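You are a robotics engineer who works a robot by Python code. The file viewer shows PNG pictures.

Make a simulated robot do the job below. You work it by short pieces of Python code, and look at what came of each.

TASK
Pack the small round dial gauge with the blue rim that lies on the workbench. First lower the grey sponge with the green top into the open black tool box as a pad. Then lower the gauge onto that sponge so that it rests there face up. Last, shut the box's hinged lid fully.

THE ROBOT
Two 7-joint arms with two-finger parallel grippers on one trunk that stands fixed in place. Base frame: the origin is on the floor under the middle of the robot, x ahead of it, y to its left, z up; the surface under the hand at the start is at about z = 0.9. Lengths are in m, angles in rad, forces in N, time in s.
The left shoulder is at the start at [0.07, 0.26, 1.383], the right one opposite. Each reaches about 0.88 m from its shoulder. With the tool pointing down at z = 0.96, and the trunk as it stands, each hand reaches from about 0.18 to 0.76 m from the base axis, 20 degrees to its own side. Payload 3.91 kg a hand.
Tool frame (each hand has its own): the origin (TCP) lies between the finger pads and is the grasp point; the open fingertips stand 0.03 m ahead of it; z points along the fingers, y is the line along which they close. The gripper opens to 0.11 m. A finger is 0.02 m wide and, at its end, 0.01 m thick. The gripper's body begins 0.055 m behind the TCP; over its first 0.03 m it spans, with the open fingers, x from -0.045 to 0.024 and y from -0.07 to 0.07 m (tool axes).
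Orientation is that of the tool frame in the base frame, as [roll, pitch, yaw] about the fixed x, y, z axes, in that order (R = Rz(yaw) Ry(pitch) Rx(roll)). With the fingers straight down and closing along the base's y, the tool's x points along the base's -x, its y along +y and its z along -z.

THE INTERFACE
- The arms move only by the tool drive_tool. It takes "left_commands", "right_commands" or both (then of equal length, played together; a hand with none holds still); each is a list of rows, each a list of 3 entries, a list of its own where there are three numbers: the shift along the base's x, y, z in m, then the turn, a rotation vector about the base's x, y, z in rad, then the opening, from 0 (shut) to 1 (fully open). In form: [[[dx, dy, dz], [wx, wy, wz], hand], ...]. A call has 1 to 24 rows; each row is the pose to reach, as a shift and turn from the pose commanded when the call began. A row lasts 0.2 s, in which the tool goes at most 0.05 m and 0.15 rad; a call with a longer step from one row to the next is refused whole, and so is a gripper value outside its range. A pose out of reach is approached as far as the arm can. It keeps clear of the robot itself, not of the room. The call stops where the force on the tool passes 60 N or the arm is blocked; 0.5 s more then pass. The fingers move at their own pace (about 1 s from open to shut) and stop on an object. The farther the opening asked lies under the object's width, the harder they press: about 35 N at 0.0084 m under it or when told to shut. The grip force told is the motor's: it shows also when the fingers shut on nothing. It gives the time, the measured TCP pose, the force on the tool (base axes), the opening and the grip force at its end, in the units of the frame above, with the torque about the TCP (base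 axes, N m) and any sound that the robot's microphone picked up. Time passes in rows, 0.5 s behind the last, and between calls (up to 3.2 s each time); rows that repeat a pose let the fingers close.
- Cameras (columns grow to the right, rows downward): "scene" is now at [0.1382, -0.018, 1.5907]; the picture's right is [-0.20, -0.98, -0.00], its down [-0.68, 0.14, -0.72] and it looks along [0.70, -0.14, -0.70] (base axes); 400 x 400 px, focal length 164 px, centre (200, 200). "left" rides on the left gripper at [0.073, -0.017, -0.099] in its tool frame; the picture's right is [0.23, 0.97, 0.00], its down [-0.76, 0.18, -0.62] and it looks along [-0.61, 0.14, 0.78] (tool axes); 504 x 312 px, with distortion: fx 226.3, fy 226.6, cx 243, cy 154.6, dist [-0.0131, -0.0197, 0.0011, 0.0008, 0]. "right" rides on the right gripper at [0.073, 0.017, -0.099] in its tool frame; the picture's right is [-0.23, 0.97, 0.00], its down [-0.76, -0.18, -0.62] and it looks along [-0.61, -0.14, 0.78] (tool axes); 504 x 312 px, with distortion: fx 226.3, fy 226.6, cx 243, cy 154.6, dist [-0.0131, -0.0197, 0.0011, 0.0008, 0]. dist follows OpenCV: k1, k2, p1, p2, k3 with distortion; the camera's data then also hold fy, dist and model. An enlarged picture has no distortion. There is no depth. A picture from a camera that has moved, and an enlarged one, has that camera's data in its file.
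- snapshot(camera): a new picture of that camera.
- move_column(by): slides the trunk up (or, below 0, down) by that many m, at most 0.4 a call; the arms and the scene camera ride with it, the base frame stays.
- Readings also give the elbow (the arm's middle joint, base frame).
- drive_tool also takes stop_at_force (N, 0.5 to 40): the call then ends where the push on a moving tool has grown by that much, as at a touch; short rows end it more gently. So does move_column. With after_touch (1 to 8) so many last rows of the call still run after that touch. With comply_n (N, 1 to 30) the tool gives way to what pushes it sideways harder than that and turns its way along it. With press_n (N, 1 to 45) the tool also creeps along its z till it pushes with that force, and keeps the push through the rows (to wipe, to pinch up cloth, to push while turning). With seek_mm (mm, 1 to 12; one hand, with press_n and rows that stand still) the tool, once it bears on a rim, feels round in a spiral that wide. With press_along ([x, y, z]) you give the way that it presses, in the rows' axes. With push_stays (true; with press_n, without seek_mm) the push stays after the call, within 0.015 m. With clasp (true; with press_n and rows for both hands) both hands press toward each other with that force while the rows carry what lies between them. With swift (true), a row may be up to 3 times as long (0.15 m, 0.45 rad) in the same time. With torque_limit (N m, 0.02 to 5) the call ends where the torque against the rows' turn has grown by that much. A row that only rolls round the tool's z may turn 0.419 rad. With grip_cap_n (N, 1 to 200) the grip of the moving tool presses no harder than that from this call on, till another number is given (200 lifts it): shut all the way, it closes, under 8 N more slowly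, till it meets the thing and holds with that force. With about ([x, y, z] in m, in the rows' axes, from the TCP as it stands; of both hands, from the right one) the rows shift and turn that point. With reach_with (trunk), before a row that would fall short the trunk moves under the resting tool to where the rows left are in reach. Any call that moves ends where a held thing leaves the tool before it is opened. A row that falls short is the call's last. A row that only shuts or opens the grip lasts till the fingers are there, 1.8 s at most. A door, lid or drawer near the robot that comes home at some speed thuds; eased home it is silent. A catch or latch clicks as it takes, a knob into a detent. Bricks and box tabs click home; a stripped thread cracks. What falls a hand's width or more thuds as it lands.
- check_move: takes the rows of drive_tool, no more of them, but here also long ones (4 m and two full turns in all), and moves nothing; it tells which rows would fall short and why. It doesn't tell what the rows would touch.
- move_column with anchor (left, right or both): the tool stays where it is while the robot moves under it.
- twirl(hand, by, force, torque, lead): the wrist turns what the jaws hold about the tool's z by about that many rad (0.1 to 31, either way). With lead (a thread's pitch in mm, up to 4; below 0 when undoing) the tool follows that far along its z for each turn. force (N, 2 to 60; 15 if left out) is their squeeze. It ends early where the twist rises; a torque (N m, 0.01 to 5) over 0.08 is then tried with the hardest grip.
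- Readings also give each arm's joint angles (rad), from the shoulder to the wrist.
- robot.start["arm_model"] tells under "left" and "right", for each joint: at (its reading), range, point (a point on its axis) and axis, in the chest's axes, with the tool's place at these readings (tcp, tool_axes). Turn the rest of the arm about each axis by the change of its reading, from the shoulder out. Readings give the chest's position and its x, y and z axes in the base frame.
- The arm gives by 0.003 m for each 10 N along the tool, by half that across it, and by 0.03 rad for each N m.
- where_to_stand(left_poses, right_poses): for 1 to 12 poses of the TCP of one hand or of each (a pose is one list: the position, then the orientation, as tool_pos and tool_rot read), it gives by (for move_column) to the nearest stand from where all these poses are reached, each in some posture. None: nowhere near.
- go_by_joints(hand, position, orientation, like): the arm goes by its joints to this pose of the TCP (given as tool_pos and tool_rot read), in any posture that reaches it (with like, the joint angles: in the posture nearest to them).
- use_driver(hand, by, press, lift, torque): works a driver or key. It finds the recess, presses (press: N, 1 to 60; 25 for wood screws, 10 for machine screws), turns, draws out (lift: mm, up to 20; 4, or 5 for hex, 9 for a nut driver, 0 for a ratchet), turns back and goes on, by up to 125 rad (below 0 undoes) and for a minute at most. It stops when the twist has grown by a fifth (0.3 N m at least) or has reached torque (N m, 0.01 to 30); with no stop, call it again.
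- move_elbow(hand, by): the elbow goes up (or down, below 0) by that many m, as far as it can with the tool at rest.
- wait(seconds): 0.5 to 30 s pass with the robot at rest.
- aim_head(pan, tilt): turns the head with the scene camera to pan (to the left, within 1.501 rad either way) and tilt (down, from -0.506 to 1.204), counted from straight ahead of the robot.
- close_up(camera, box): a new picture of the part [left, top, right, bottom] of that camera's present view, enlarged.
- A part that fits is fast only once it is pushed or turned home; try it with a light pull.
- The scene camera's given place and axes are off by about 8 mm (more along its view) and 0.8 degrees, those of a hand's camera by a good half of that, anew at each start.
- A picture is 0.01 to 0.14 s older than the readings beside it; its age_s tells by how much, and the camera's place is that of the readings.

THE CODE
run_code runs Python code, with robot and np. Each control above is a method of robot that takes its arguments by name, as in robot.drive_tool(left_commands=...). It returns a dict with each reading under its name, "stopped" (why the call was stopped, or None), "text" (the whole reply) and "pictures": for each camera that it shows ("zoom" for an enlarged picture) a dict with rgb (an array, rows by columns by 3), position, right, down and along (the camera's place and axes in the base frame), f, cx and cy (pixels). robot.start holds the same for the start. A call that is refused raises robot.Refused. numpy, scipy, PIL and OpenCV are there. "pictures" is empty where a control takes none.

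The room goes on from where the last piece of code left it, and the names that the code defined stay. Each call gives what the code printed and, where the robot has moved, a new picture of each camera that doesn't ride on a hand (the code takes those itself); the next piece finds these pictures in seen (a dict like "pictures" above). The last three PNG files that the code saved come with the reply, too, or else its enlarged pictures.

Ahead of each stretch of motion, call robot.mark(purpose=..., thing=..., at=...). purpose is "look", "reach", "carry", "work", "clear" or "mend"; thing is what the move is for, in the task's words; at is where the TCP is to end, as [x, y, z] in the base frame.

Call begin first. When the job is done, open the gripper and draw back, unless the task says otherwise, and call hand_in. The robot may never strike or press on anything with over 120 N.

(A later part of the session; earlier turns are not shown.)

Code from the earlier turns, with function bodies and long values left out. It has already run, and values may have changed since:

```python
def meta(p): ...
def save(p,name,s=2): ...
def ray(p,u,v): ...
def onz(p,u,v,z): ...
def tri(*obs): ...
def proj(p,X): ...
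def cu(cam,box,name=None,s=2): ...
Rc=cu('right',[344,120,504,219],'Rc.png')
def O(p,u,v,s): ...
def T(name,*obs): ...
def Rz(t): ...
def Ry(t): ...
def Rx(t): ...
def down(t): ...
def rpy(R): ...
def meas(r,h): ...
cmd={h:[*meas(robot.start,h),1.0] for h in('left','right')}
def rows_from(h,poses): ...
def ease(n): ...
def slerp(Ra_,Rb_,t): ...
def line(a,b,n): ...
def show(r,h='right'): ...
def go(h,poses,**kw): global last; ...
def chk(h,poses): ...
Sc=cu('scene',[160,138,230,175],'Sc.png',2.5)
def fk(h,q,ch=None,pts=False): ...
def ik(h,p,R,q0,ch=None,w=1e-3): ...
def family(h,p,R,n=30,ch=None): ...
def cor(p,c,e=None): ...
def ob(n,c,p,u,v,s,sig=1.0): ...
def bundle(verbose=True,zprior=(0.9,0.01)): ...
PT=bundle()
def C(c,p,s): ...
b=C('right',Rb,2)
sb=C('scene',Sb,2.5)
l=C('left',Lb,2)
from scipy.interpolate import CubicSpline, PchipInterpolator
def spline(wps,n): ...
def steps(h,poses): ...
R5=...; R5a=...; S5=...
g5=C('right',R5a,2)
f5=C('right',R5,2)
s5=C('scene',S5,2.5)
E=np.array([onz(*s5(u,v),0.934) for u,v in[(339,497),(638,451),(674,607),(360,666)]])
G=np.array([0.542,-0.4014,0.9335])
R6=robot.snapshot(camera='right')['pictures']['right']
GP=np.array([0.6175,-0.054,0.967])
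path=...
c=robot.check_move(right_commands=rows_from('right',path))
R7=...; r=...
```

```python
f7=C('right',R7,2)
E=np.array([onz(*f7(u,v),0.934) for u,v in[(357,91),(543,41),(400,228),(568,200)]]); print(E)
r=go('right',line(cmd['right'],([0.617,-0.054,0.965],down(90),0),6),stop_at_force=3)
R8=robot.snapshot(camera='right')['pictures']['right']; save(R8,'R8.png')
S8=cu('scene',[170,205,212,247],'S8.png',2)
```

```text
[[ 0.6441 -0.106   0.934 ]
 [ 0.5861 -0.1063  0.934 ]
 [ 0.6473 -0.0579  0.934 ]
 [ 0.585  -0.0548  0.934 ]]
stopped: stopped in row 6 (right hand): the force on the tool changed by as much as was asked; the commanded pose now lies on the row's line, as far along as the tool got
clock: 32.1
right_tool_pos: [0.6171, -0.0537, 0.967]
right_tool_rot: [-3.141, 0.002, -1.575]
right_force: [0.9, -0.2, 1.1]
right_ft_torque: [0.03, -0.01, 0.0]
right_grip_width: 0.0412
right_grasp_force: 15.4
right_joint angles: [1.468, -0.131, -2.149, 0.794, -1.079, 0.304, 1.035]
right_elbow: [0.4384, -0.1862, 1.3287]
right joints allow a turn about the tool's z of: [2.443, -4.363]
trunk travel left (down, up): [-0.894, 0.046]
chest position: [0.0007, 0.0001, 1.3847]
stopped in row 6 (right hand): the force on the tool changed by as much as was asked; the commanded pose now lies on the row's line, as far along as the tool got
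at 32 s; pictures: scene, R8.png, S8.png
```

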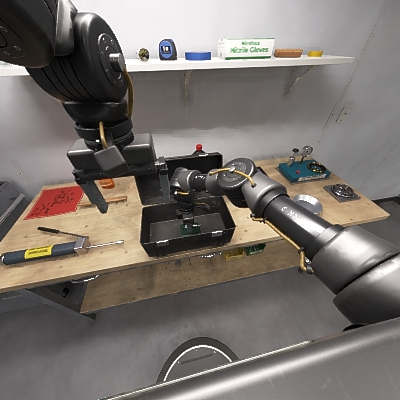

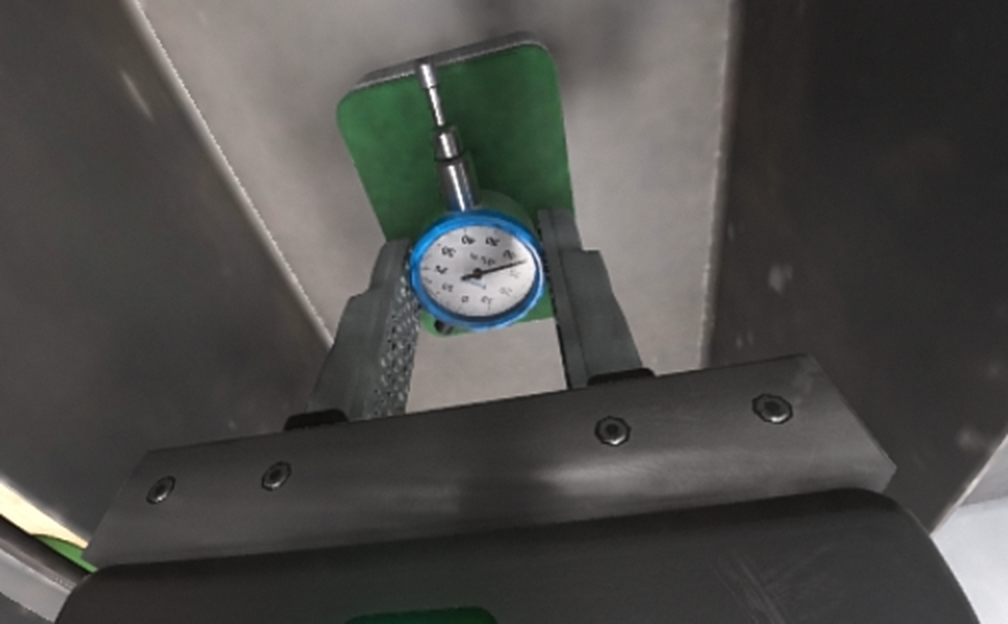

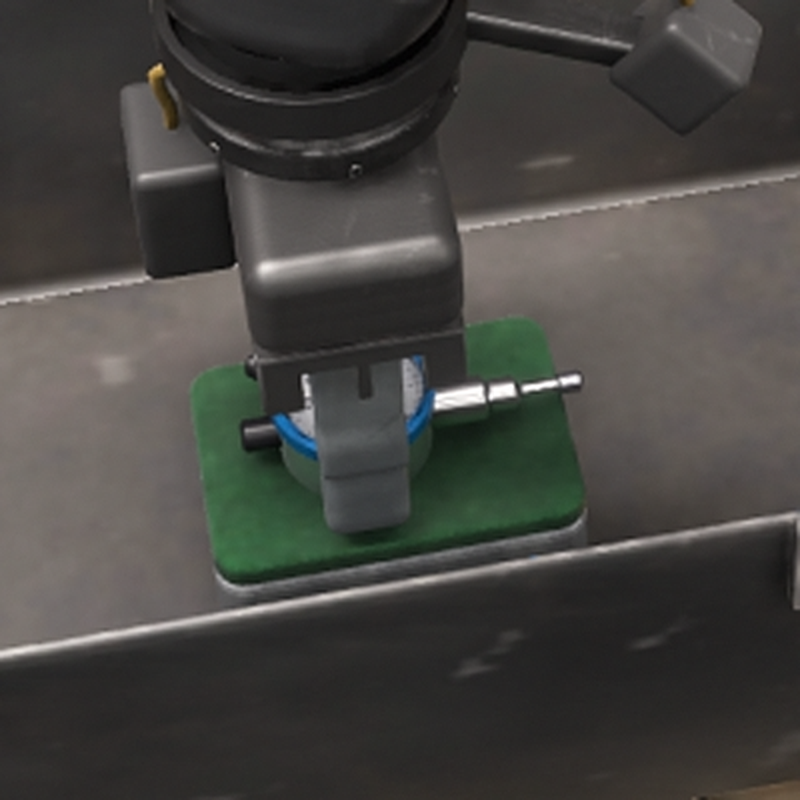

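```python
sc=C('scene',Sc,2.5); rc=C('right',Rc,2)
T('hinge L left end',b(648,437),sb(264,555),l(712,567))
T('hinge L right end',b(572,451),sb(328,548),l(651,555))
print('hinge R',onz(*s5(699,50),1.024),onz(*s5(829,37),1.024))
T('ridge left end',rc(670,418),sc(147,522))
def ony(p,u,v,y):
    o,d=ray(p,u,v); return o+d*(y-o[1])/d[1]
def onx(p,u,v,x):
    o,d=ray(p,u,v); return o+d*(x-o[0])/d[0]
print('left rim edge',ony(*b(800,443),0.144),ony(*b(1000,622),0.144))
print('inner corner',ony(*b(735,490),0.137))
H=np.array([0.7225,1.024])
def oncirc(p,u,v,Rr):
    o,d=ray(p,u,v); o2=o[[0,2]]-H; d2=d[[0,2]]
    t=np.roots([d2@d2,2*o2@d2,o2@o2-Rr**2]); return [o+d*k for k in t]
print(oncirc(*sc(500,503),0.206),oncirc(*rc(750,385),0.206))
def pitch(be): return Ry(-(90-be))@down(90)
YL=-0.21
chk('right',[([0.617,-0.06,1.07],down(90),.6),([0.66,-0.15,1.2],pitch(75),.6),([0.75,YL,1.29],pitch(60),.6),([0.805,YL,1.195],pitch(60),.6),([0.74,YL,1.24],pitch(60),.6),([0.64,YL,1.23],pitch(58),.6),([0.55,YL,1.17],pitch(45),.6),([0.52,YL,1.08],pitch(35),.6),([0.48,YL,1.07],pitch(35),.6)])
for be in(55,60,65,70):
    print(be,[(round(m,2),np.round(q,2)) for m,q,e in family('right',[0.805,YL,1.195],pitch(be),16)[:2]])
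```

```text
hinge L left end [0.7203 0.0783 1.027 ] [0.0009 0.001  0.0018]
hinge L right end [0.7234 0.0408 1.022 ] [0.0012 0.0016 0.0023]
hinge R [ 0.7232 -0.144   1.024 ] [ 0.7205 -0.1836  1.024 ]
ridge left end [ 0.7801 -0.0184  1.2289] [0.0002 0.0002]
left rim edge [0.728  0.144  1.0501] [0.7625 0.144  1.1772]
inner corner [0.7657 0.137  1.0327]
[array([ 0.8619, -0.1391,  1.1757]), array([ 0.7822, -0.1256,  1.2212])] [array([0.8967, 0.1135, 1.1339]), array([0.7786, 0.0068, 1.2222])]
right hand would fall short: row 9 (row 9: joint 3, 5 at its end (1 is at the shoulder); short by 0.037 m and 0.0 rad; another posture of the arm reaches the last pose; with reach_with the robot looks for a place from which the rows are in reach)
55 [(np.float64(0.49), array([ 1.78,  0.2 , -2.08,  0.87, -0.88,  0.04,  0.79])), (np.float64(0.38), array([ 1.29,  0.16, -0.47,  0.75, -1.08, -1.1 , -0.24]))]
60 [(np.float64(0.41), array([ 1.71,  0.13, -1.88,  0.59, -1.06,  0.06,  0.55])), (np.float64(0.39), array([ 1.7 ,  0.13, -1.84,  0.58, -1.07,  0.03,  0.51]))]
65 [(np.float64(0.29), array([ 1.22, -0.11, -0.08,  0.73,  0.51, -1.52, -1.94])), (np.float64(0.21), array([ 1.69, -0.09,  2.23,  0.24,  1.02,  0.54,  2.73]))]
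70 [(np.float64(0.4), array([ 1.34, -0.  , -0.06,  0.5 , -0.56, -1.47, -0.98])), (np.float64(0.34), array([ 1.26, -0.06, -0.05,  0.65, -0.04, -1.57, -1.45]))]
at 32 s; pictures: scene
```

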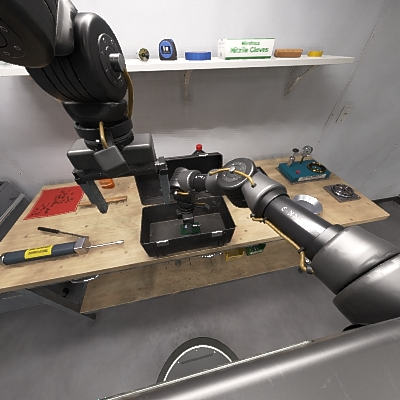

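```python
for YL_,be in[(-0.21,45),(-0.21,40),(-0.21,50),(-0.115,45),(-0.115,40),(-0.115,35)]:
    print(YL_,be,end=' ')
    chk('right',[([0.617,-0.06,1.07],down(90),.6),([0.66,-0.15,1.2],pitch(75),.6),([0.75,YL_,1.29],pitch(60),.6),([0.805,YL_,1.195],pitch(60),.6),([0.74,YL_,1.24],pitch(60),.6),([0.64,YL_,1.23],pitch(58),.6),([0.55,YL_,1.17],pitch(50),.6),([0.53,YL_,1.07],pitch(be),.6),([0.51,YL_,1.075],pitch(be),.6),([0.48,YL_,1.11],pitch(be),.6),([0.46,YL_,1.18],pitch(be+5),.6)])
for be in(35,45):
    print(be)
    for m,q,e in family('right',[0.515,YL,1.075],pitch(be),24)[:10]: print('  ',round(m,2),np.round(q,2),np.round(e,2))
```

```text
-0.21 45 right hand would fall short: row 11 (row 11: joint 3, 4 at its end (1 is at the shoulder); short by 0.012 m and 0.017 rad; the last pose is in reach with the trunk moved by -0.15 m; with reach_with the robot looks for a place from which the rows are in reach)
-0.21 40 right hand would fall short: row 11 (row 11: joint 3, 4 at its end (1 is at the shoulder); short by 0.043 m and 0.052 rad; the last pose is in reach with the trunk moved by -0.2 m; with reach_with the robot looks for a place from which the rows are in reach)
-0.21 50 every row is in reach
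-0.115 45 every row is in reach
-0.115 40 every row is in reach
-0.115 35 right hand would fall short: row 10 (row 10: joint 3, 5 at its end (1 is at the shoulder); short by 0.044 m and 0.0 rad; another posture of the arm reaches the last pose; with reach_with the robot looks for a place from which the rows are in reach)
35
   0.26 [ 0.39  0.47 -0.47  2.25 -1.2  -1.47  0.27] [ 0.23 -0.42  1.08]
   0.26 [ 0.41  0.52 -0.53  2.25 -1.11 -1.46  0.25] [ 0.23 -0.43  1.08]
   0.26 [ 0.47  0.61 -0.7   2.26 -0.87 -1.46  0.19] [ 0.24 -0.46  1.11]
   0.07 [ 0.13 -0.33 -0.16  2.25  1.19 -1.2  -2.87] [ 0.15 -0.13  1.03]
   0.0 [ 0.18 -0.12 -0.4   2.25  1.47 -1.21 -2.82] [ 0.17 -0.2   1.02]
45
   0.27 [ 0.15  0.11 -0.17  2.24 -0.33 -1.61 -1.03] [ 0.16 -0.3   1.02]
   0.21 [ 1.66  0.43 -2.16  2.23 -1.26 -1.03  1.83] [ 0.42 -0.39  1.4 ]
   0.14 [ 0.86  0.64 -1.58  2.23  1.32 -1.64 -1.31] [ 0.31 -0.46  1.17]
   0.02 [ 0.25 -0.38  0.46  2.23 -1.28 -1.64 -0.88] [ 0.19 -0.13  1.04]
   0.0 [ 1.52  0.5  -1.93  2.23 -1.46 -1.04  1.81] [ 0.41 -0.42  1.35]
   0.0 [ 1.52  0.5  -1.93  2.23 -1.47 -1.04  1.81] [ 0.41 -0.42  1.35]
   0.0 [ 1.52  0.5  -1.93  2.23 -1.47 -1.04  1.81] [ 0.41 -0.42  1.35]
   0.0 [ 1.52  0.5  -1.93  2.23 -1.47 -1.04  1.81] [ 0.41 -0.42  1.35]
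at 32 s; pictures: scene
```

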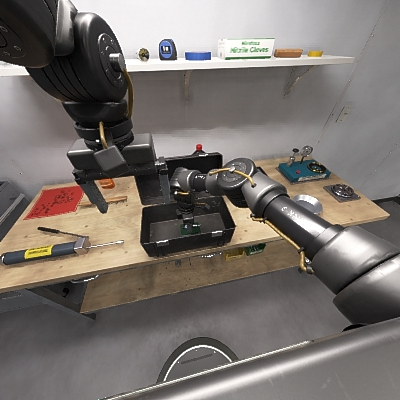

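```python
p_=cmd['right'][0].copy(); R_=cmd['right'][1].copy()
robot.mark(purpose='clear',thing='dial gauge with the blue rim',at=p_.tolist())
r=go('right',[(p_,R_,0.6)])
path=spline([cmd['right'],([0.617,-0.054,1.005],R_,.6),([0.618,-0.065,1.07],pitch(87),.62),([0.638,-0.125,1.19],pitch(74),.7),([0.695,-0.19,1.27],pitch(63),.78),([0.756,YL,1.276],pitch(60),.8)],15)
print(steps('right',path)); c=robot.check_move(right_commands=rows_from('right',path)); print(c['text'])
if c['text'].startswith('every') and r['right_grip_width']>0.058:
    robot.mark(purpose='reach',thing="tool box's hinged lid",at=[0.801,YL,1.198])
    r=go('right',path); r9=r
    R9=robot.snapshot(camera='right')['pictures']['right']; save(R9,'R9.png')
    S9=cu('scene',[125,118,265,258],'S9.png',2.5)
    L9=cu('left',[120,60,250,140],'L9.png')
```

```text
stopped: None
clock: 32.9
right_tool_pos: [0.6171, -0.0536, 0.9669]
right_tool_rot: [-3.141, 0.002, -1.575]
right_force: [0.5, 0.4, -0.5]
right_mean force: [0.31, -0.24, 0.17]
right_ft_torque: [0.01, -0.01, -0.01]
right_grip_width: 0.066
right_grasp_force: 0.1
right_joint angles: [1.466, -0.131, -2.149, 0.791, -1.079, 0.305, 1.033]
right_elbow: [0.4399, -0.1812, 1.3257]
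right joints allow a turn about the tool's z of: [2.443, -4.363]
trunk travel left (down, up): [-0.894, 0.046]
chest position: [0.0003, 0.0003, 1.3847]
(np.float64(0.03962194811804783), 0.06850228499643803)
every row is in reach
stopped: None
clock: 36.5
right_tool_pos: [0.7567, -0.2102, 1.276]
right_tool_rot: [-2.621, -0.006, -1.566]
right_force: [0.1, 0.7, -0.4]
right_ft_torque: [-0.01, 0.05, -0.02]
right_grip_width: 0.086
right_grasp_force: 0.1
right_joint angles: [1.957, 0.257, -2.019, 1.052, -1.086, 0.115, 0.846]
right_elbow: [0.4198, -0.3295, 1.5104]
right joints allow a turn about the tool's z of: [2.443, -4.189]
trunk travel left (down, up): [-0.894, 0.046]
chest position: [0.0005, 0.0002, 1.3847]
at 36 s; pictures: scene, R9.png, S9.png, L9.png
```

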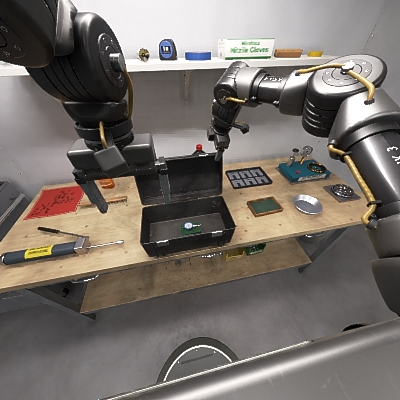

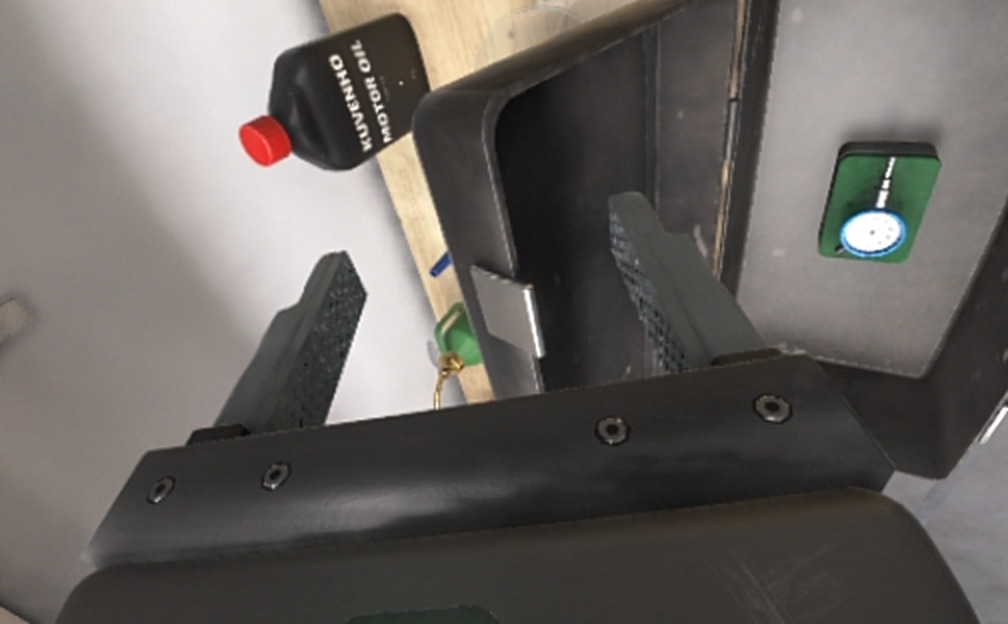

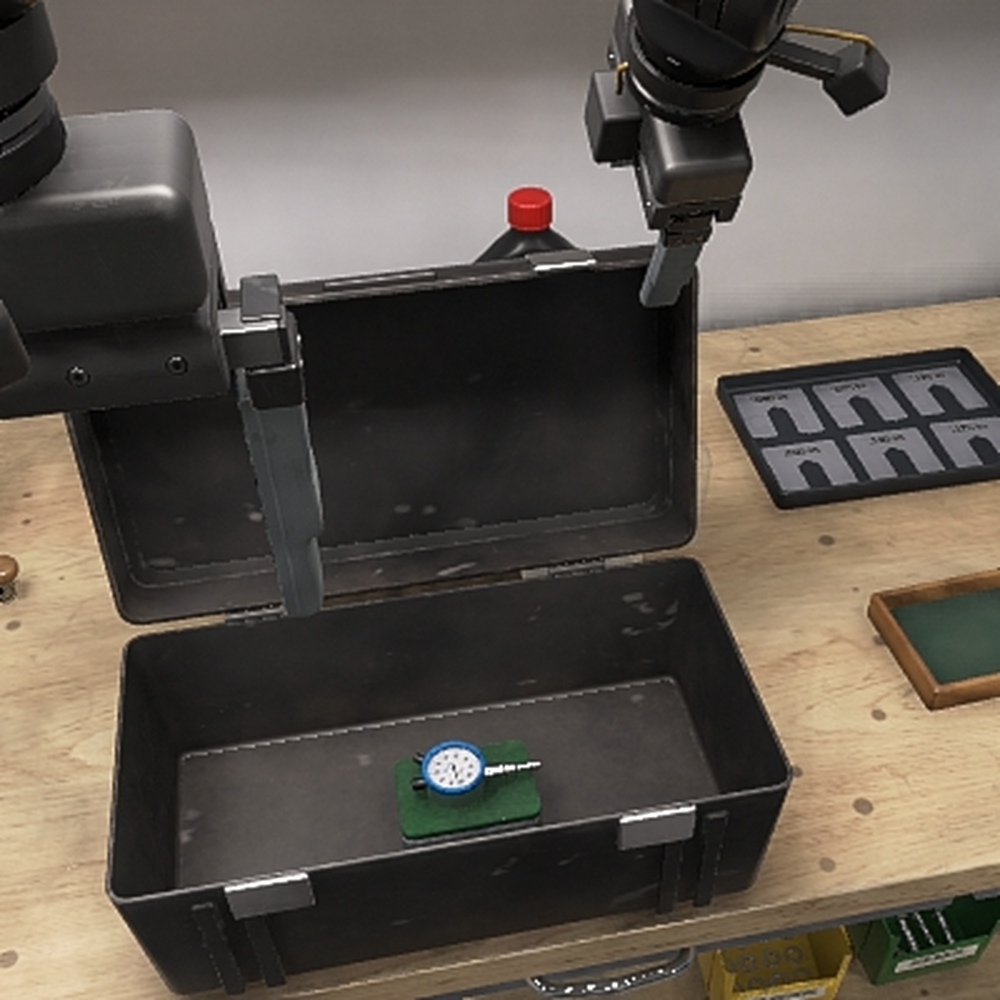

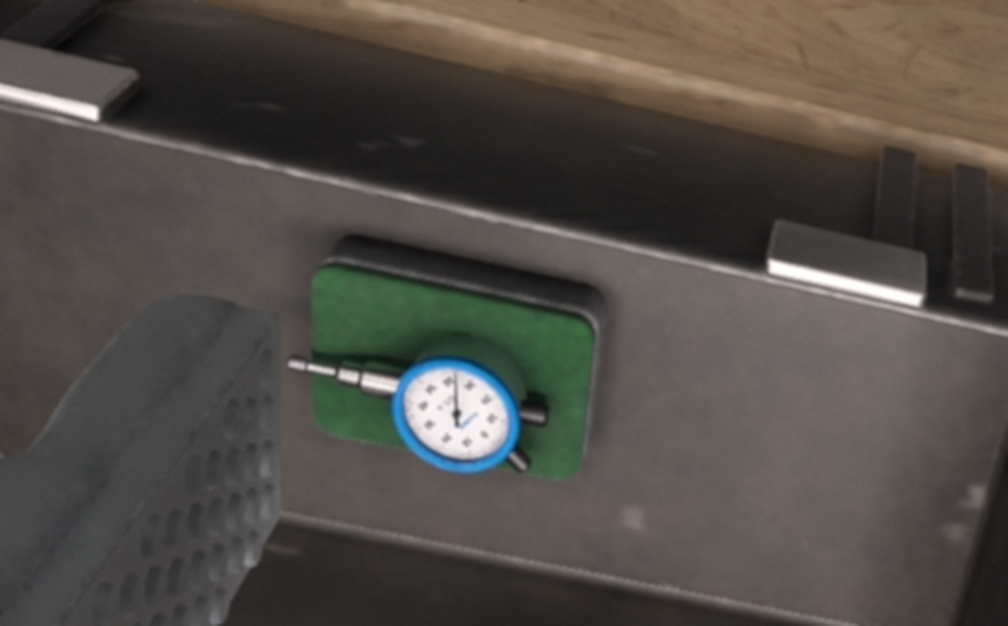

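```python
R9a=cu('right',[120,30,390,197],'R9a.png')
S9a=cu('scene',[194,140,230,176],'S9a.png',2.5)
R9b=cu('right',[205,125,305,187],'R9b.png')
```

```text
at 36 s; pictures: R9a.png, S9a.png, R9b.png
```

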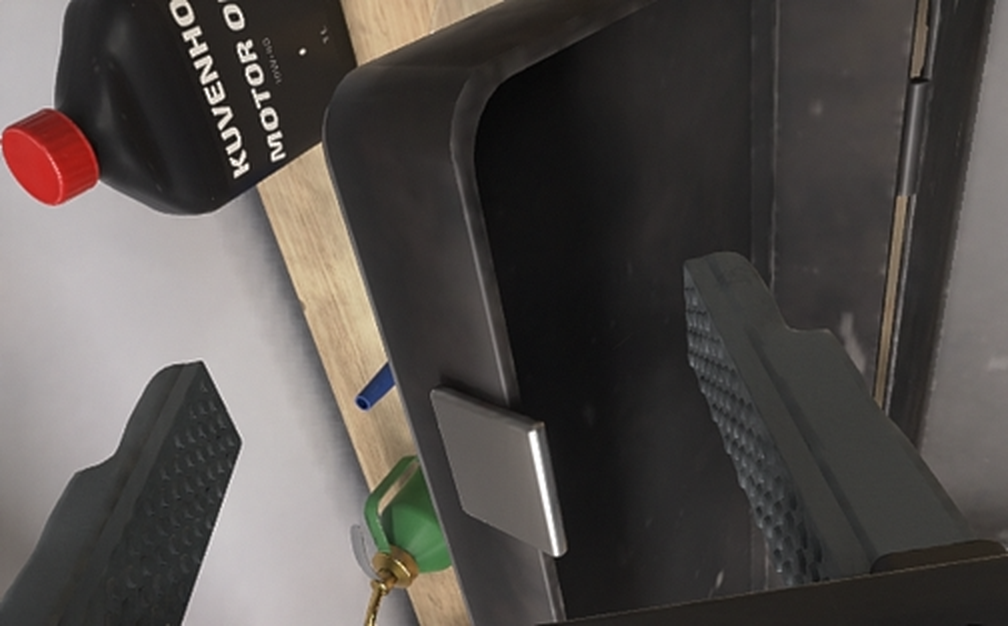

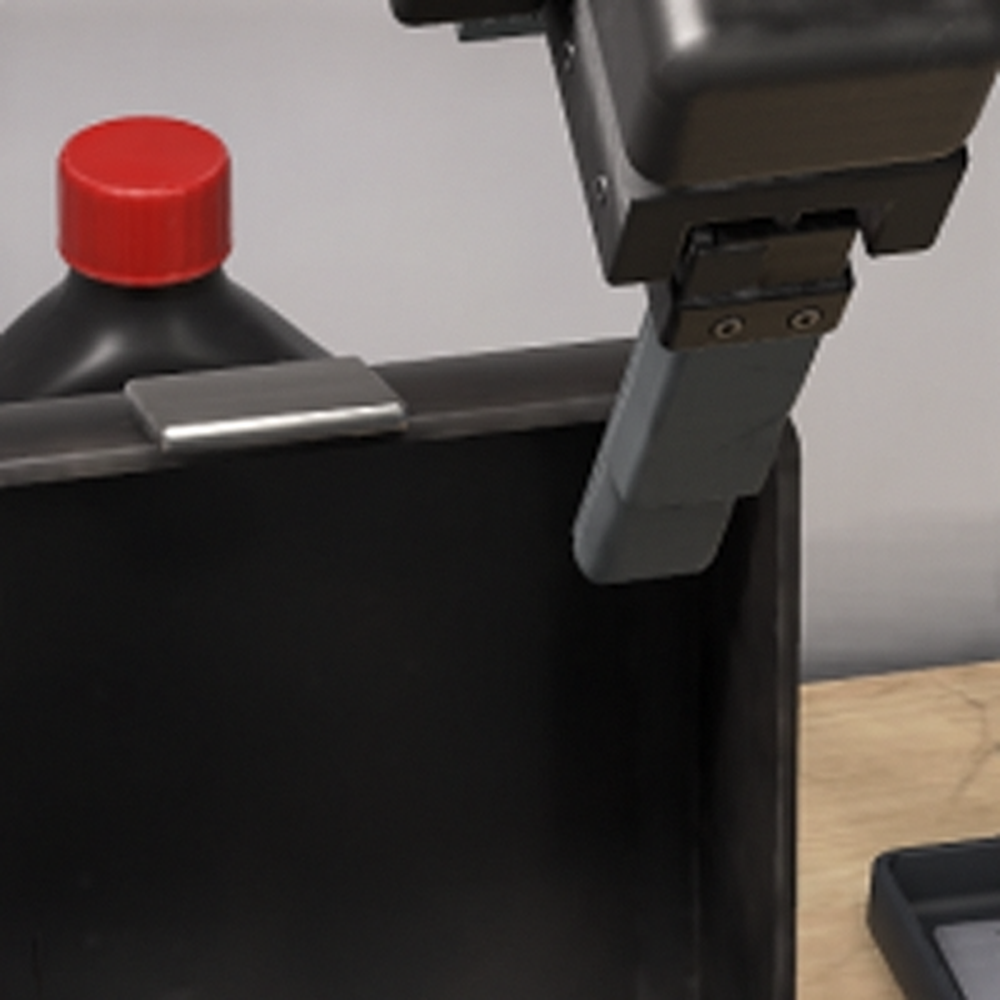

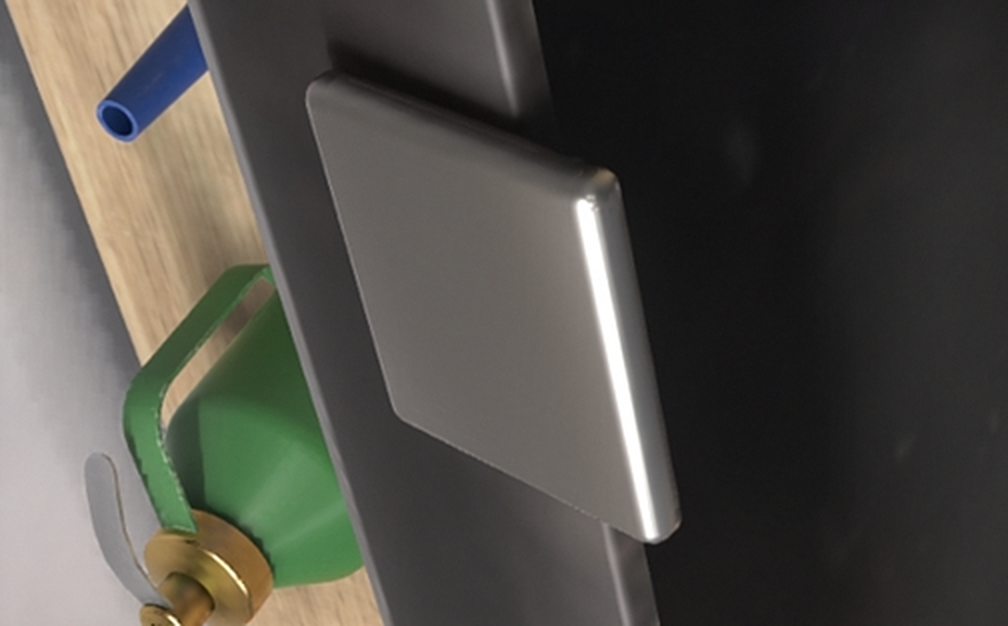

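```python
a9=C('right',R9a,2); b9=C('right',R9b,2); s9=C('scene',S9a,2.5); f9=C('right',R9,2)
l1=T('l1',b9(592,200),s9(400,406)); l2=T('l2',b9(654,540),s9(165,433)); l3=T('l3',b9(309,92),s9(355,357)); l4=T('l4',b9(397,415),s9(126,381))
T('cap',a9(33,163),s9(146,155))
T('hingeR r',a9(918,80),s5(829,37)); T('hingeR l',a9(906,196),s5(699,50))
print('gauge',onz(*f9(872,233),0.953))
def uv(al): a=np.radians(al); return np.array([-np.cos(a),np.sin(a)]),np.array([np.sin(a),np.cos(a)])
d=(l3+l4-l1-l2)/2; print(d,90+np.degrees(np.arctan2(-d[2],d[0])))
u_,n_=uv(106)
for P_ in(l1,l2,l3,l4): q=P_[[0,2]]-H; print(q@u_,q@n_)
def onu(p,u,v,L):
    o,d=ray(p,u,v); t=(L-(o[[0,2]]-H)@u_)/(d[[0,2]]@u_); X=o+d*t; return X,(X[[0,2]]-H)@n_
for nm,px in[('A',(458,190)),('A',(503,370)),('A',(552,600)),('B',(335,190)),('B',(400,410)),('B',(467,615))]: print(nm,onu(*a9(*px),0.206))
print('side rim',ony(*a9(560,33),-0.25),ony(*f9(680,8),-0.25),ony(*a9(490,70),-0.25))
print('side top',ony(*a9(500,5),-0.25),ony(*a9(380,58),-0.25))
```

```text
l1 [ 0.7644 -0.1812  1.2349] [0.0001 0.0001]
l2 [ 0.7649 -0.1439  1.2348] [0.0004 0.0004]
l3 [ 0.795  -0.1815  1.2273] [0.0001 0.0001]
l4 [ 0.7954 -0.1439  1.2273] [0.0002 0.0002]
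cap [ 1.0673 -0.2021  1.1304] [0.0003 0.0003]
hingeR r [ 0.7193 -0.1819  1.0263] [0.0013 0.0013]
hingeR l [ 0.7187 -0.1422  1.0293] [0.0009 0.0009]
gauge [ 0.6168 -0.0508  0.953 ]
[ 0.0305 -0.0002 -0.0076] 103.94554092151667
0.21432268310013267 -0.01786853183892067
0.214340942772991 -0.01736083753643728
0.21536284238101325 0.01364270552283592
0.21555704454372082 0.014024688744544682
A (array([ 0.7788, -0.2282,  1.2222]), np.float64(-0.0004956444929770809))
A (array([ 0.7773, -0.1868,  1.2226]), np.float64(-0.002095048585223708))
A (array([ 0.7779, -0.1092,  1.2224]), np.float64(-0.0014427203127998056))
B (array([ 0.8206, -0.2231,  1.2102]), np.float64(0.04298441551262394))
B (array([ 0.823 , -0.1588,  1.2095]), np.float64(0.045498011797805514))
B (array([ 0.8224, -0.071 ,  1.2096]), np.float64(0.04489703489010555))
side rim [ 0.7611 -0.25    1.2057] [ 0.7349 -0.25    1.1214] [ 0.7655 -0.25    1.2245]
side top [ 0.7883 -0.25    1.177 ] [ 0.7987 -0.25    1.2096]
at 36 s; pictures: none, as the robot has not moved
```

```python
H=np.array([0.7213,1.025]); u_,n_=uv(104)
for P_ in(l1,l2,l3,l4): q=P_[[0,2]]-H; print(q@u_,q@n_)
for L in(0.206,0.209):
  for nm,px in[('A',(462,190)),('A',(508,370)),('A',(557,600)),('B',(335,190)),('B',(400,410)),('B',(467,615))]: print(L,nm,onu(*a9(*px),L))
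L=0.208; D=0.043
def zc(be): b=np.radians(be); return np.array([np.cos(b),-np.sin(b)]),np.array([np.sin(b),np.cos(b)])
def AB(al): u,n=uv(al); return H+L*u,H+L*u+D*n
def P3(p): return np.array([p[0],YL,p[1]])
def poseB(al,be,e,w,gap=0):
    A,B=AB(al); z,c=zc(be); F=B+e*z+gap*c; return (P3(F-0.03*z-w/2*c),pitch(be),w/0.11)
def poseA(al,be,e,w):
    A,B=AB(al); z,c=zc(be); N=A+e*z; return (P3(N-0.03*z+w/2*c),pitch(be),w/0.11)
YL=-0.212
print(AB(104)); print(poseB(104,60,0.025,0.062,0.008))
for al in(104,90,75,60,50): print(al,poseB(al,60,0.025,0.05)[0])
```

```text
0.2141357368288278 -0.008971616272860956
0.21413626710275144 -0.008463593990636491
0.2140755361483803 0.022556726329893157
0.2142562889861911 0.02294525441548113
0.206 A (array([ 0.777 , -0.2287,  1.2234]), np.float64(0.0060929987317295126))
0.206 A (array([ 0.7751, -0.188 ,  1.2239]), np.float64(0.004089725474697943))
0.206 A (array([ 0.7753, -0.1117,  1.2238]), np.float64(0.004296103178334833))
0.206 B (array([ 0.8178, -0.2245,  1.2133]), np.float64(0.048065197308993564))
0.206 B (array([ 0.82  , -0.1617,  1.2127]), np.float64(0.05039155088011519))
0.206 B (array([ 0.8195, -0.0757,  1.2128]), np.float64(0.049835687388519206))
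0.209 A (array([ 0.7745, -0.2303,  1.2271]), np.float64(0.002751840661305199))
0.209 A (array([ 0.7726, -0.1907,  1.2276]), np.float64(0.0008057519239988087))
0.209 A (array([ 0.7728, -0.1166,  1.2275]), np.float64(0.0010062384643492633))
0.209 B (array([ 0.8141, -0.2262,  1.2173]), np.float64(0.04352592010578285))
0.209 B (array([ 0.8163, -0.1652,  1.2167]), np.float64(0.04578586665469294))
0.209 B (array([ 0.8158, -0.0817,  1.2168]), np.float64(0.04524587058741775))
(array([0.7716, 1.2268]), array([0.8133, 1.2164]))
(array([ 0.7909, -0.212 ,  1.2092]), array([[-0.   , -0.866,  0.5  ],
       [-1.   ,  0.   ,  0.   ],
       [-0.   , -0.5  , -0.866]]), 0.5636363636363636)
104 [ 0.7892 -0.212   1.2082]
90 [ 0.7401 -0.212   1.2248]
75 [ 0.6848 -0.212   1.2289]
60 [ 0.6304 -0.212   1.2185]
50 [ 0.5964 -0.212   1.2038]
at 36 s; pictures: none, as the robot has not moved
```

```python
L=0.2085; D=0.045
st=poseB(104,60,0.025,0.062,0.008)
path=line(cmd['right'],st,5)
arc1=[poseB(104-22*t,60,0.025-0.002*t,0.05,0.002*max(0,1-4*t)) for t in ease(6)]
c=robot.check_move(right_commands=rows_from('right',path+arc1)); print(c['text'])
if c['text'].startswith('every'):
    robot.mark(purpose='reach',thing="tool box's hinged lid",at=st[0].tolist())
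    r=go('right',path)
    R10=robot.snapshot(camera='right')['pictures']['right']; save(R10,'R10.png')
    if r['stopped'] is None and np.linalg.norm(r['right_force'])<3:
        robot.mark(purpose='work',thing="tool box's hinged lid",at=poseA(0,45,0,0.1)[0].tolist())
        r=go('right',arc1); r11=r
        R11=robot.snapshot(camera='right')['pictures']['right']; save(R11,'R11.png')
    S11=cu('scene',[125,118,265,258],'S11.png',2.5)
```

```text
every row is in reach
stopped: None
clock: 38.1
right_tool_pos: [0.7941, -0.2116, 1.2096]
right_tool_rot: [-2.616, -0.008, -1.565]
right_force: [0.1, -0.5, 0.3]
right_ft_torque: [-0.01, 0.01, 0.02]
right_grip_width: 0.0621
right_grasp_force: 0.1
right_joint angles: [1.808, 0.173, -2.07, 0.808, -0.976, 0.141, 0.745]
right_elbow: [0.4389, -0.2997, 1.4575]
right joints allow a turn about the tool's z of: [6.283, -4.014]
trunk travel left (down, up): [-0.894, 0.046]
chest position: [0.0003, 0.0001, 1.3847]
stopped: None
clock: 39.6
right_tool_pos: [0.7132, -0.2134, 1.234]
right_tool_rot: [-2.608, 0.0, -1.571]
right_force: [1.5, 0.1, 2.7]
right_ft_torque: [0.04, -0.22, -0.03]
right_grip_width: 0.0506
right_grasp_force: 3.1
right_joint angles: [1.925, 0.386, -1.979, 1.374, -1.073, -0.075, 1.004]
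right_elbow: [0.4138, -0.3747, 1.4989]
right joints allow a turn about the tool's z of: [2.094, -4.189]
trunk travel left (down, up): [-0.894, 0.046]
chest position: [0.0002, 0.0002, 1.3851]
at 40 s; pictures: scene, R10.png, R11.png, S11.png
```

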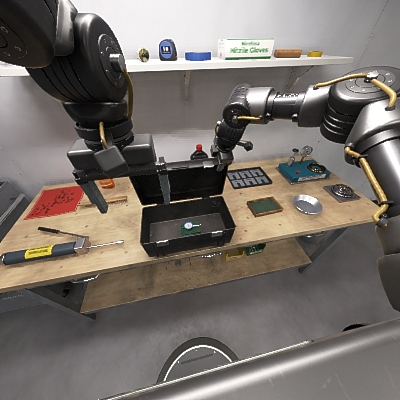

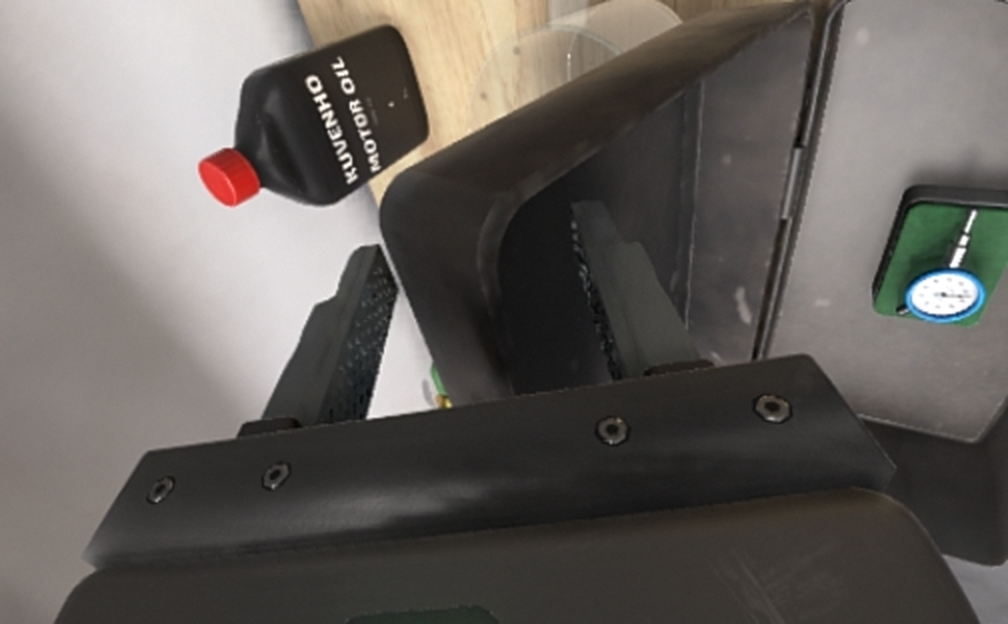

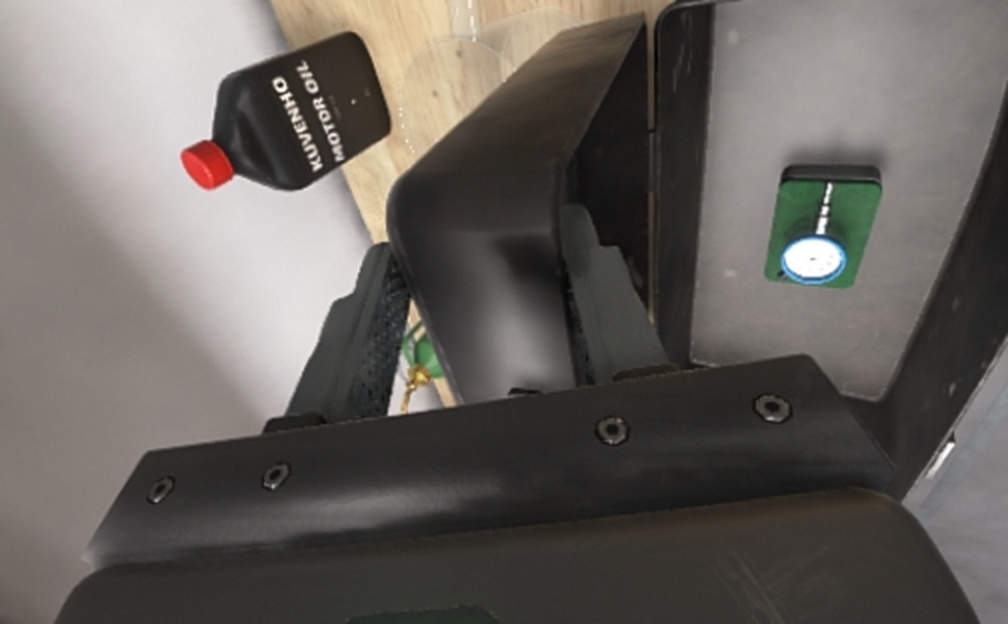

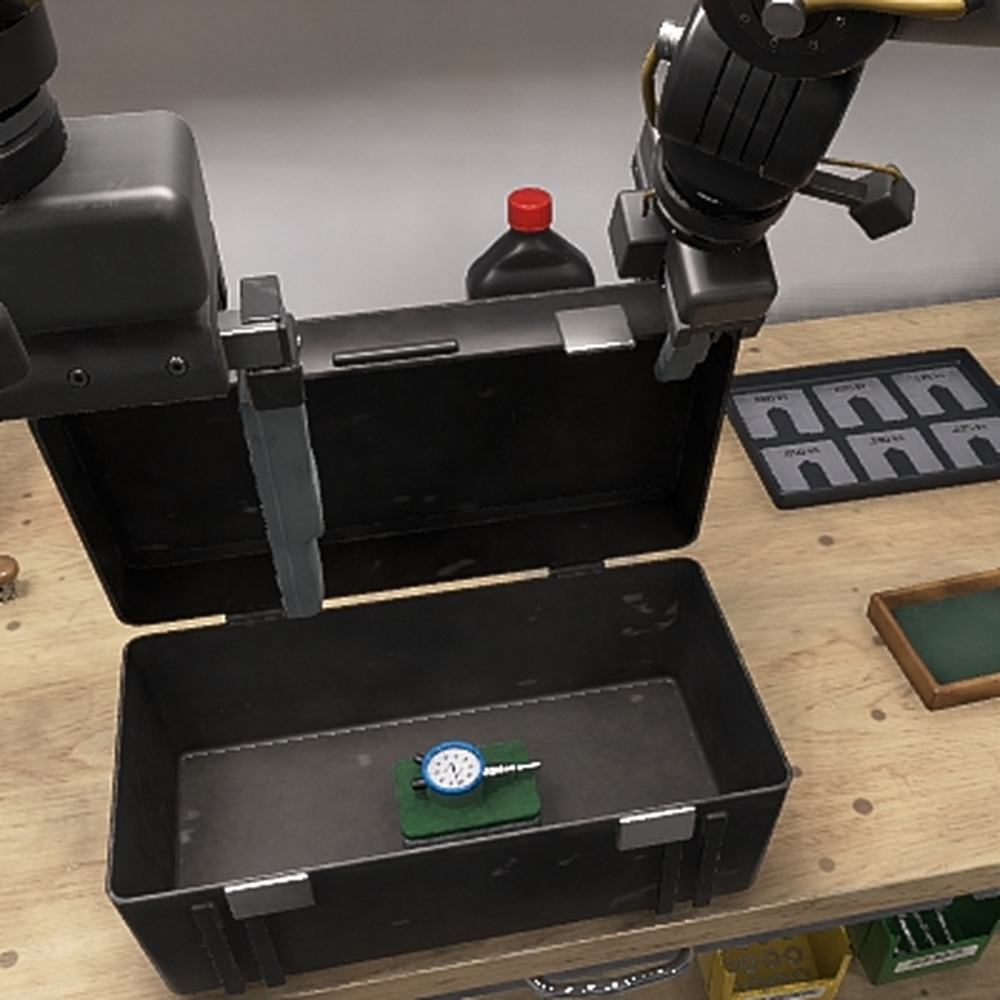

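```python
S11a=cu('scene',[196,146,234,184],'S11a.png',2.5)
R11a=cu('right',[160,75,360,199],'R11a.png')
L11=robot.snapshot(camera='left')['pictures']['left']; save(L11,'L11.png')
```

```text
at 40 s; pictures: S11a.png, R11a.png, L11.png
```

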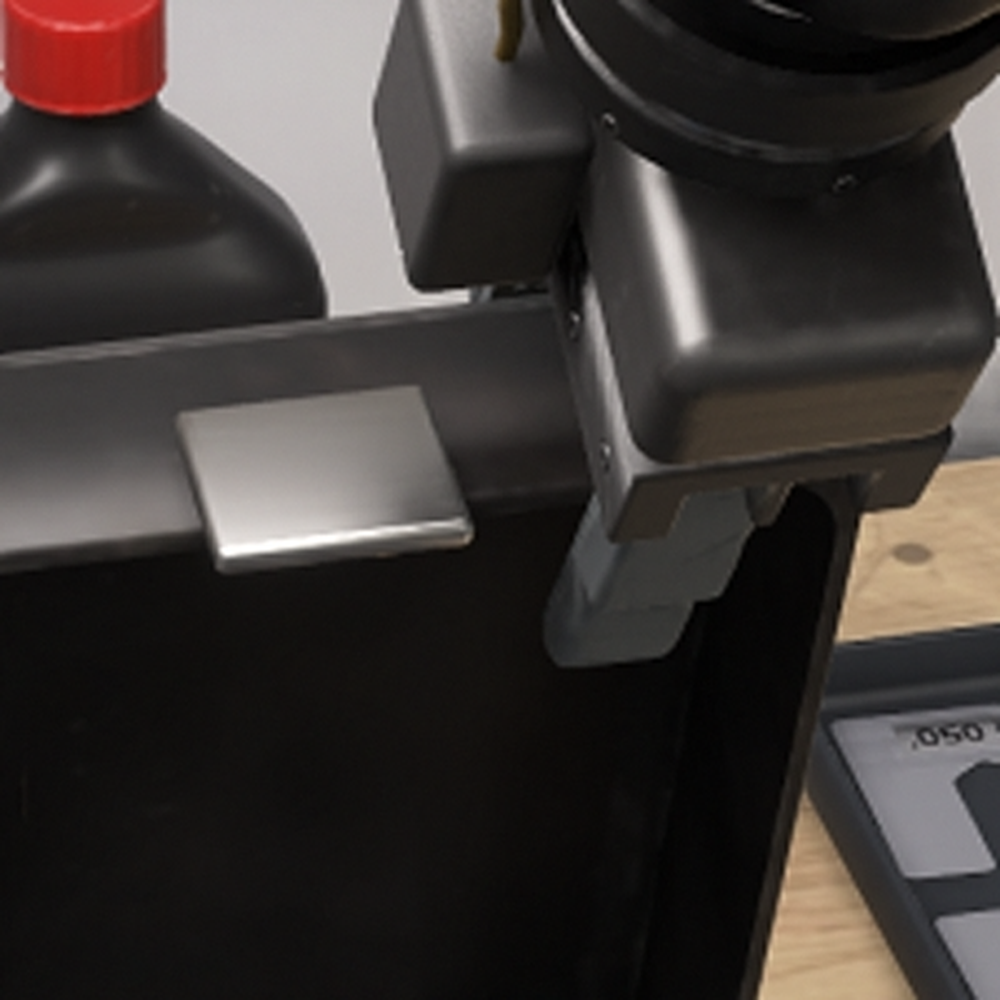

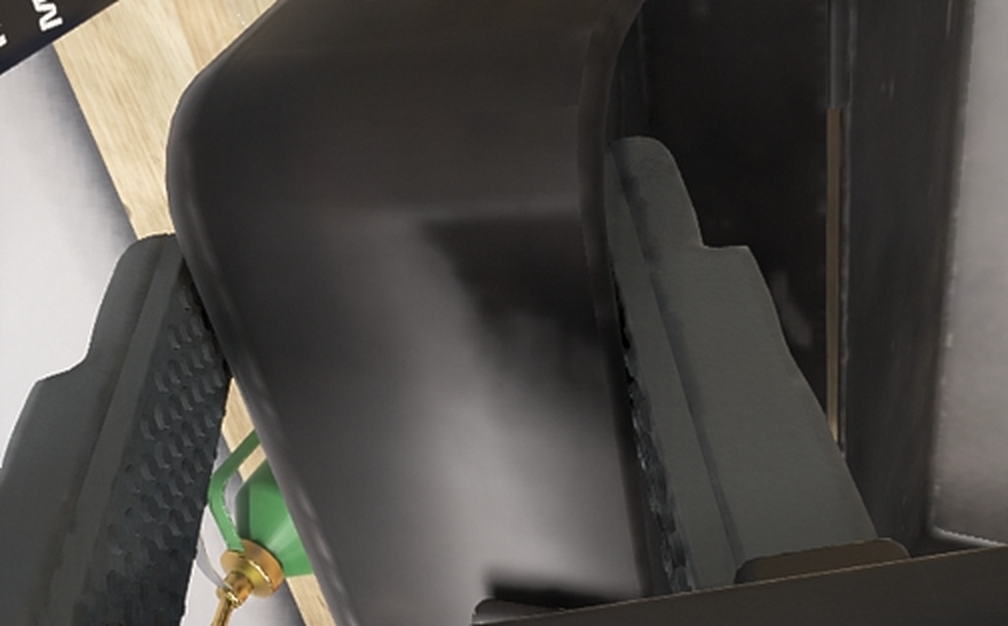

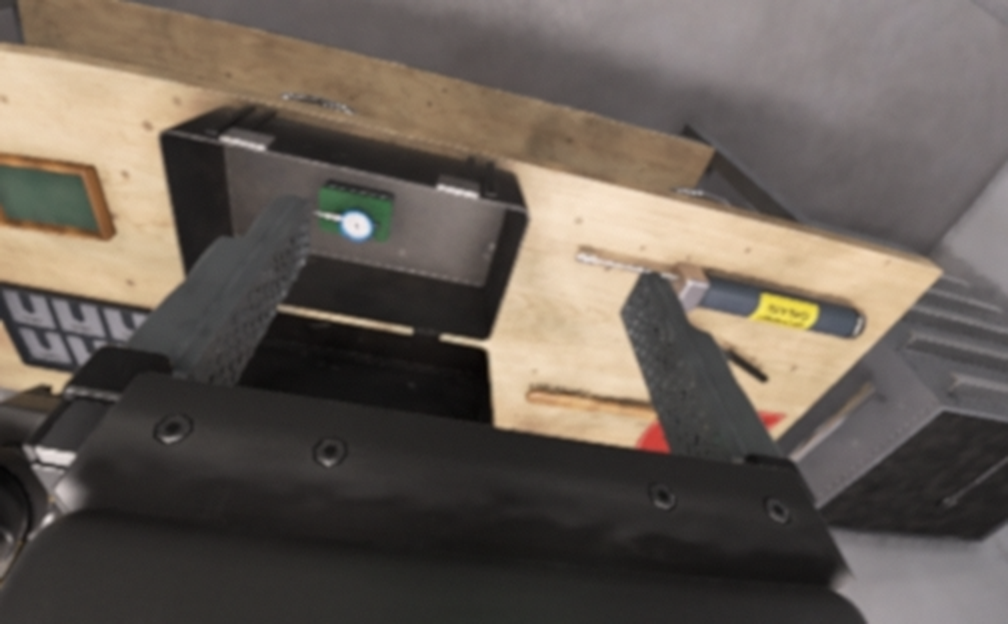

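```python
s11=C('scene',S11a,2.5); a11=C('right',R11a,2)
def lidang(p,u,v,lu=0.2141,ln=-0.0087):
    out=[]
    for X in oncirc(p,u,v,np.hypot(lu,ln)):
        q=X[[0,2]]-H; out.append((round(float(np.degrees(np.arctan2(q[1],-q[0])-np.arctan2(ln,lu))),2),X))
    return out
print(lidang(*s11(464,517)),lidang(*s11(220,549)),lidang(*s11(417,387),0.2141,0.0227))
u_,n_=uv(82)
for nm,px in[('A',(605,350)),('A',(643,570)),('B',(230,380)),('B',(325,620))]: print(nm,onu(*a11(*px),L))
print('floor edges', onz(*C('right',R11,2)(700,150),0.905), 'rim', onz(*C('right',R11,2)(990,380),1.024), onz(*C('right',R11,2)(660,150),1.024))
```

```text
[(171.3, array([ 0.9316, -0.259 ,  1.066 ])), (80.23, array([ 0.6764, -0.1809,  1.2345]))] [(171.48, array([ 0.9317, -0.2038,  1.0653])), (80.11, array([ 0.6759, -0.1434,  1.2344]))] [(151.56, array([ 0.9204, -0.2435,  1.107 ])), (79.71, array([ 0.7054, -0.1811,  1.2397]))]
A (array([ 0.687 , -0.2201,  1.2307]), np.float64(-0.0052905765980794505))
A (array([ 0.6865, -0.1878,  1.2307]), np.float64(-0.005789860731555954))
B (array([ 0.7345, -0.2119,  1.2374]), np.float64(0.042612002933917405))
B (array([ 0.7355, -0.1664,  1.2375]), np.float64(0.04359636671056661))
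floor edges [ 0.7115 -0.118   0.905 ] rim [ 0.5116 -0.0252  1.024 ] [ 0.715  -0.1682  1.024 ]
at 40 s; pictures: none, as the robot has not moved
```

```python
D=0.049
z_,c_=zc(60); N0=cmd['right'][0][[0,2]]+0.03*z_-0.025*c_
from scipy.optimize import brentq
al0=brentq(lambda al:(AB(al)[0]-N0)@c_,60,100); e0=(N0-AB(al0)[0])@z_; print(al0,e0)
fb=PchipInterpolator([8,30,50,65,al0],[45,49,55,59,60]); fe=PchipInterpolator([8,30,50,65,al0],[0.015,0.02,0.024,0.029,e0])
def wneed(al):
    dl=np.radians(min(0,al-fb(al))); return (D+fe(al)*np.sin(-dl)+0.005)/np.cos(dl)
als=al0+(8-al0)*ease(18)
arc2=[poseA(al,float(fb(al)),float(fe(al)),float(wneed(als[min(i+1,17)]))+(0.003 if al<45 else 0)) for i,al in enumerate(als)]
for al,p in zip(als,arc2): print(round(al,1),p[0],round(p[2]*.11,4))
print(steps('right',arc2)); c=robot.check_move(right_commands=rows_from('right',arc2)); print(c['text'])
if c['text'].startswith('every'):
    robot.mark(purpose='work',thing="tool box's hinged lid",at=poseA(0,45,0,0.1)[0].tolist())
    r=go('right',arc2); r12=r
    R12=robot.snapshot(camera='right')['pictures']['right']; save(R12,'R12.png')
    S12=cu('scene',[125,140,265,280],'S12.png',2.5)
    L12=cu('left',[40,20,180,107],'L12.png')
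```

```text
79.5670690302092 0.0429986087216034
77.8 [ 0.7059 -0.212   1.233 ] 0.054
75.2 [ 0.6952 -0.212   1.2335] 0.054
71.9 [ 0.6821 -0.212   1.2332] 0.054
68.1 [ 0.6673 -0.212   1.2315] 0.054
63.8 [ 0.6517 -0.212   1.2274] 0.054
59.2 [ 0.6358 -0.212   1.2215] 0.055
54.2 [ 0.6201 -0.212   1.2139] 0.0566
49.0 [ 0.6049 -0.212   1.2044] 0.0584
43.8 [ 0.5917 -0.212   1.1942] 0.0633
38.5 [ 0.5785 -0.212   1.1818] 0.0654
33.4 [ 0.5671 -0.212   1.1687] 0.0678
28.4 [ 0.5575 -0.212   1.1552] 0.0703
23.7 [ 0.5497 -0.212   1.1419] 0.0729
19.4 [ 0.5438 -0.212   1.1292] 0.0756
15.6 [ 0.5395 -0.212   1.1177] 0.078
12.4 [ 0.5365 -0.212   1.1077] 0.0802
9.8 [ 0.5347 -0.212   1.0997] 0.0819
8.0 [ 0.5332 -0.212   1.0936] 0.0819
(np.float64(0.018016918998293007), 0.029648794431908237)
every row is in reach
stopped: None
clock: 43.6
right_tool_pos: [0.5343, -0.2136, 1.0949]
right_tool_rot: [-2.356, -0.007, -1.569]
right_force: [-1.2, -1.4, -1.7]
right_ft_torque: [0.01, 0.0, -0.01]
right_grip_width: 0.0824
right_grasp_force: 0.7
right_joint angles: [1.712, 0.468, -2.135, 2.206, -1.199, -0.962, 1.717]
right_elbow: [0.419, -0.4064, 1.4193]
right joints allow a turn about the tool's z of: [1.222, -4.712]
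trunk travel left (down, up): [-0.894, 0.046]
chest position: [0.0007, -0.0001, 1.385]
at 44 s; pictures: scene, R12.png, S12.png, L12.png
```

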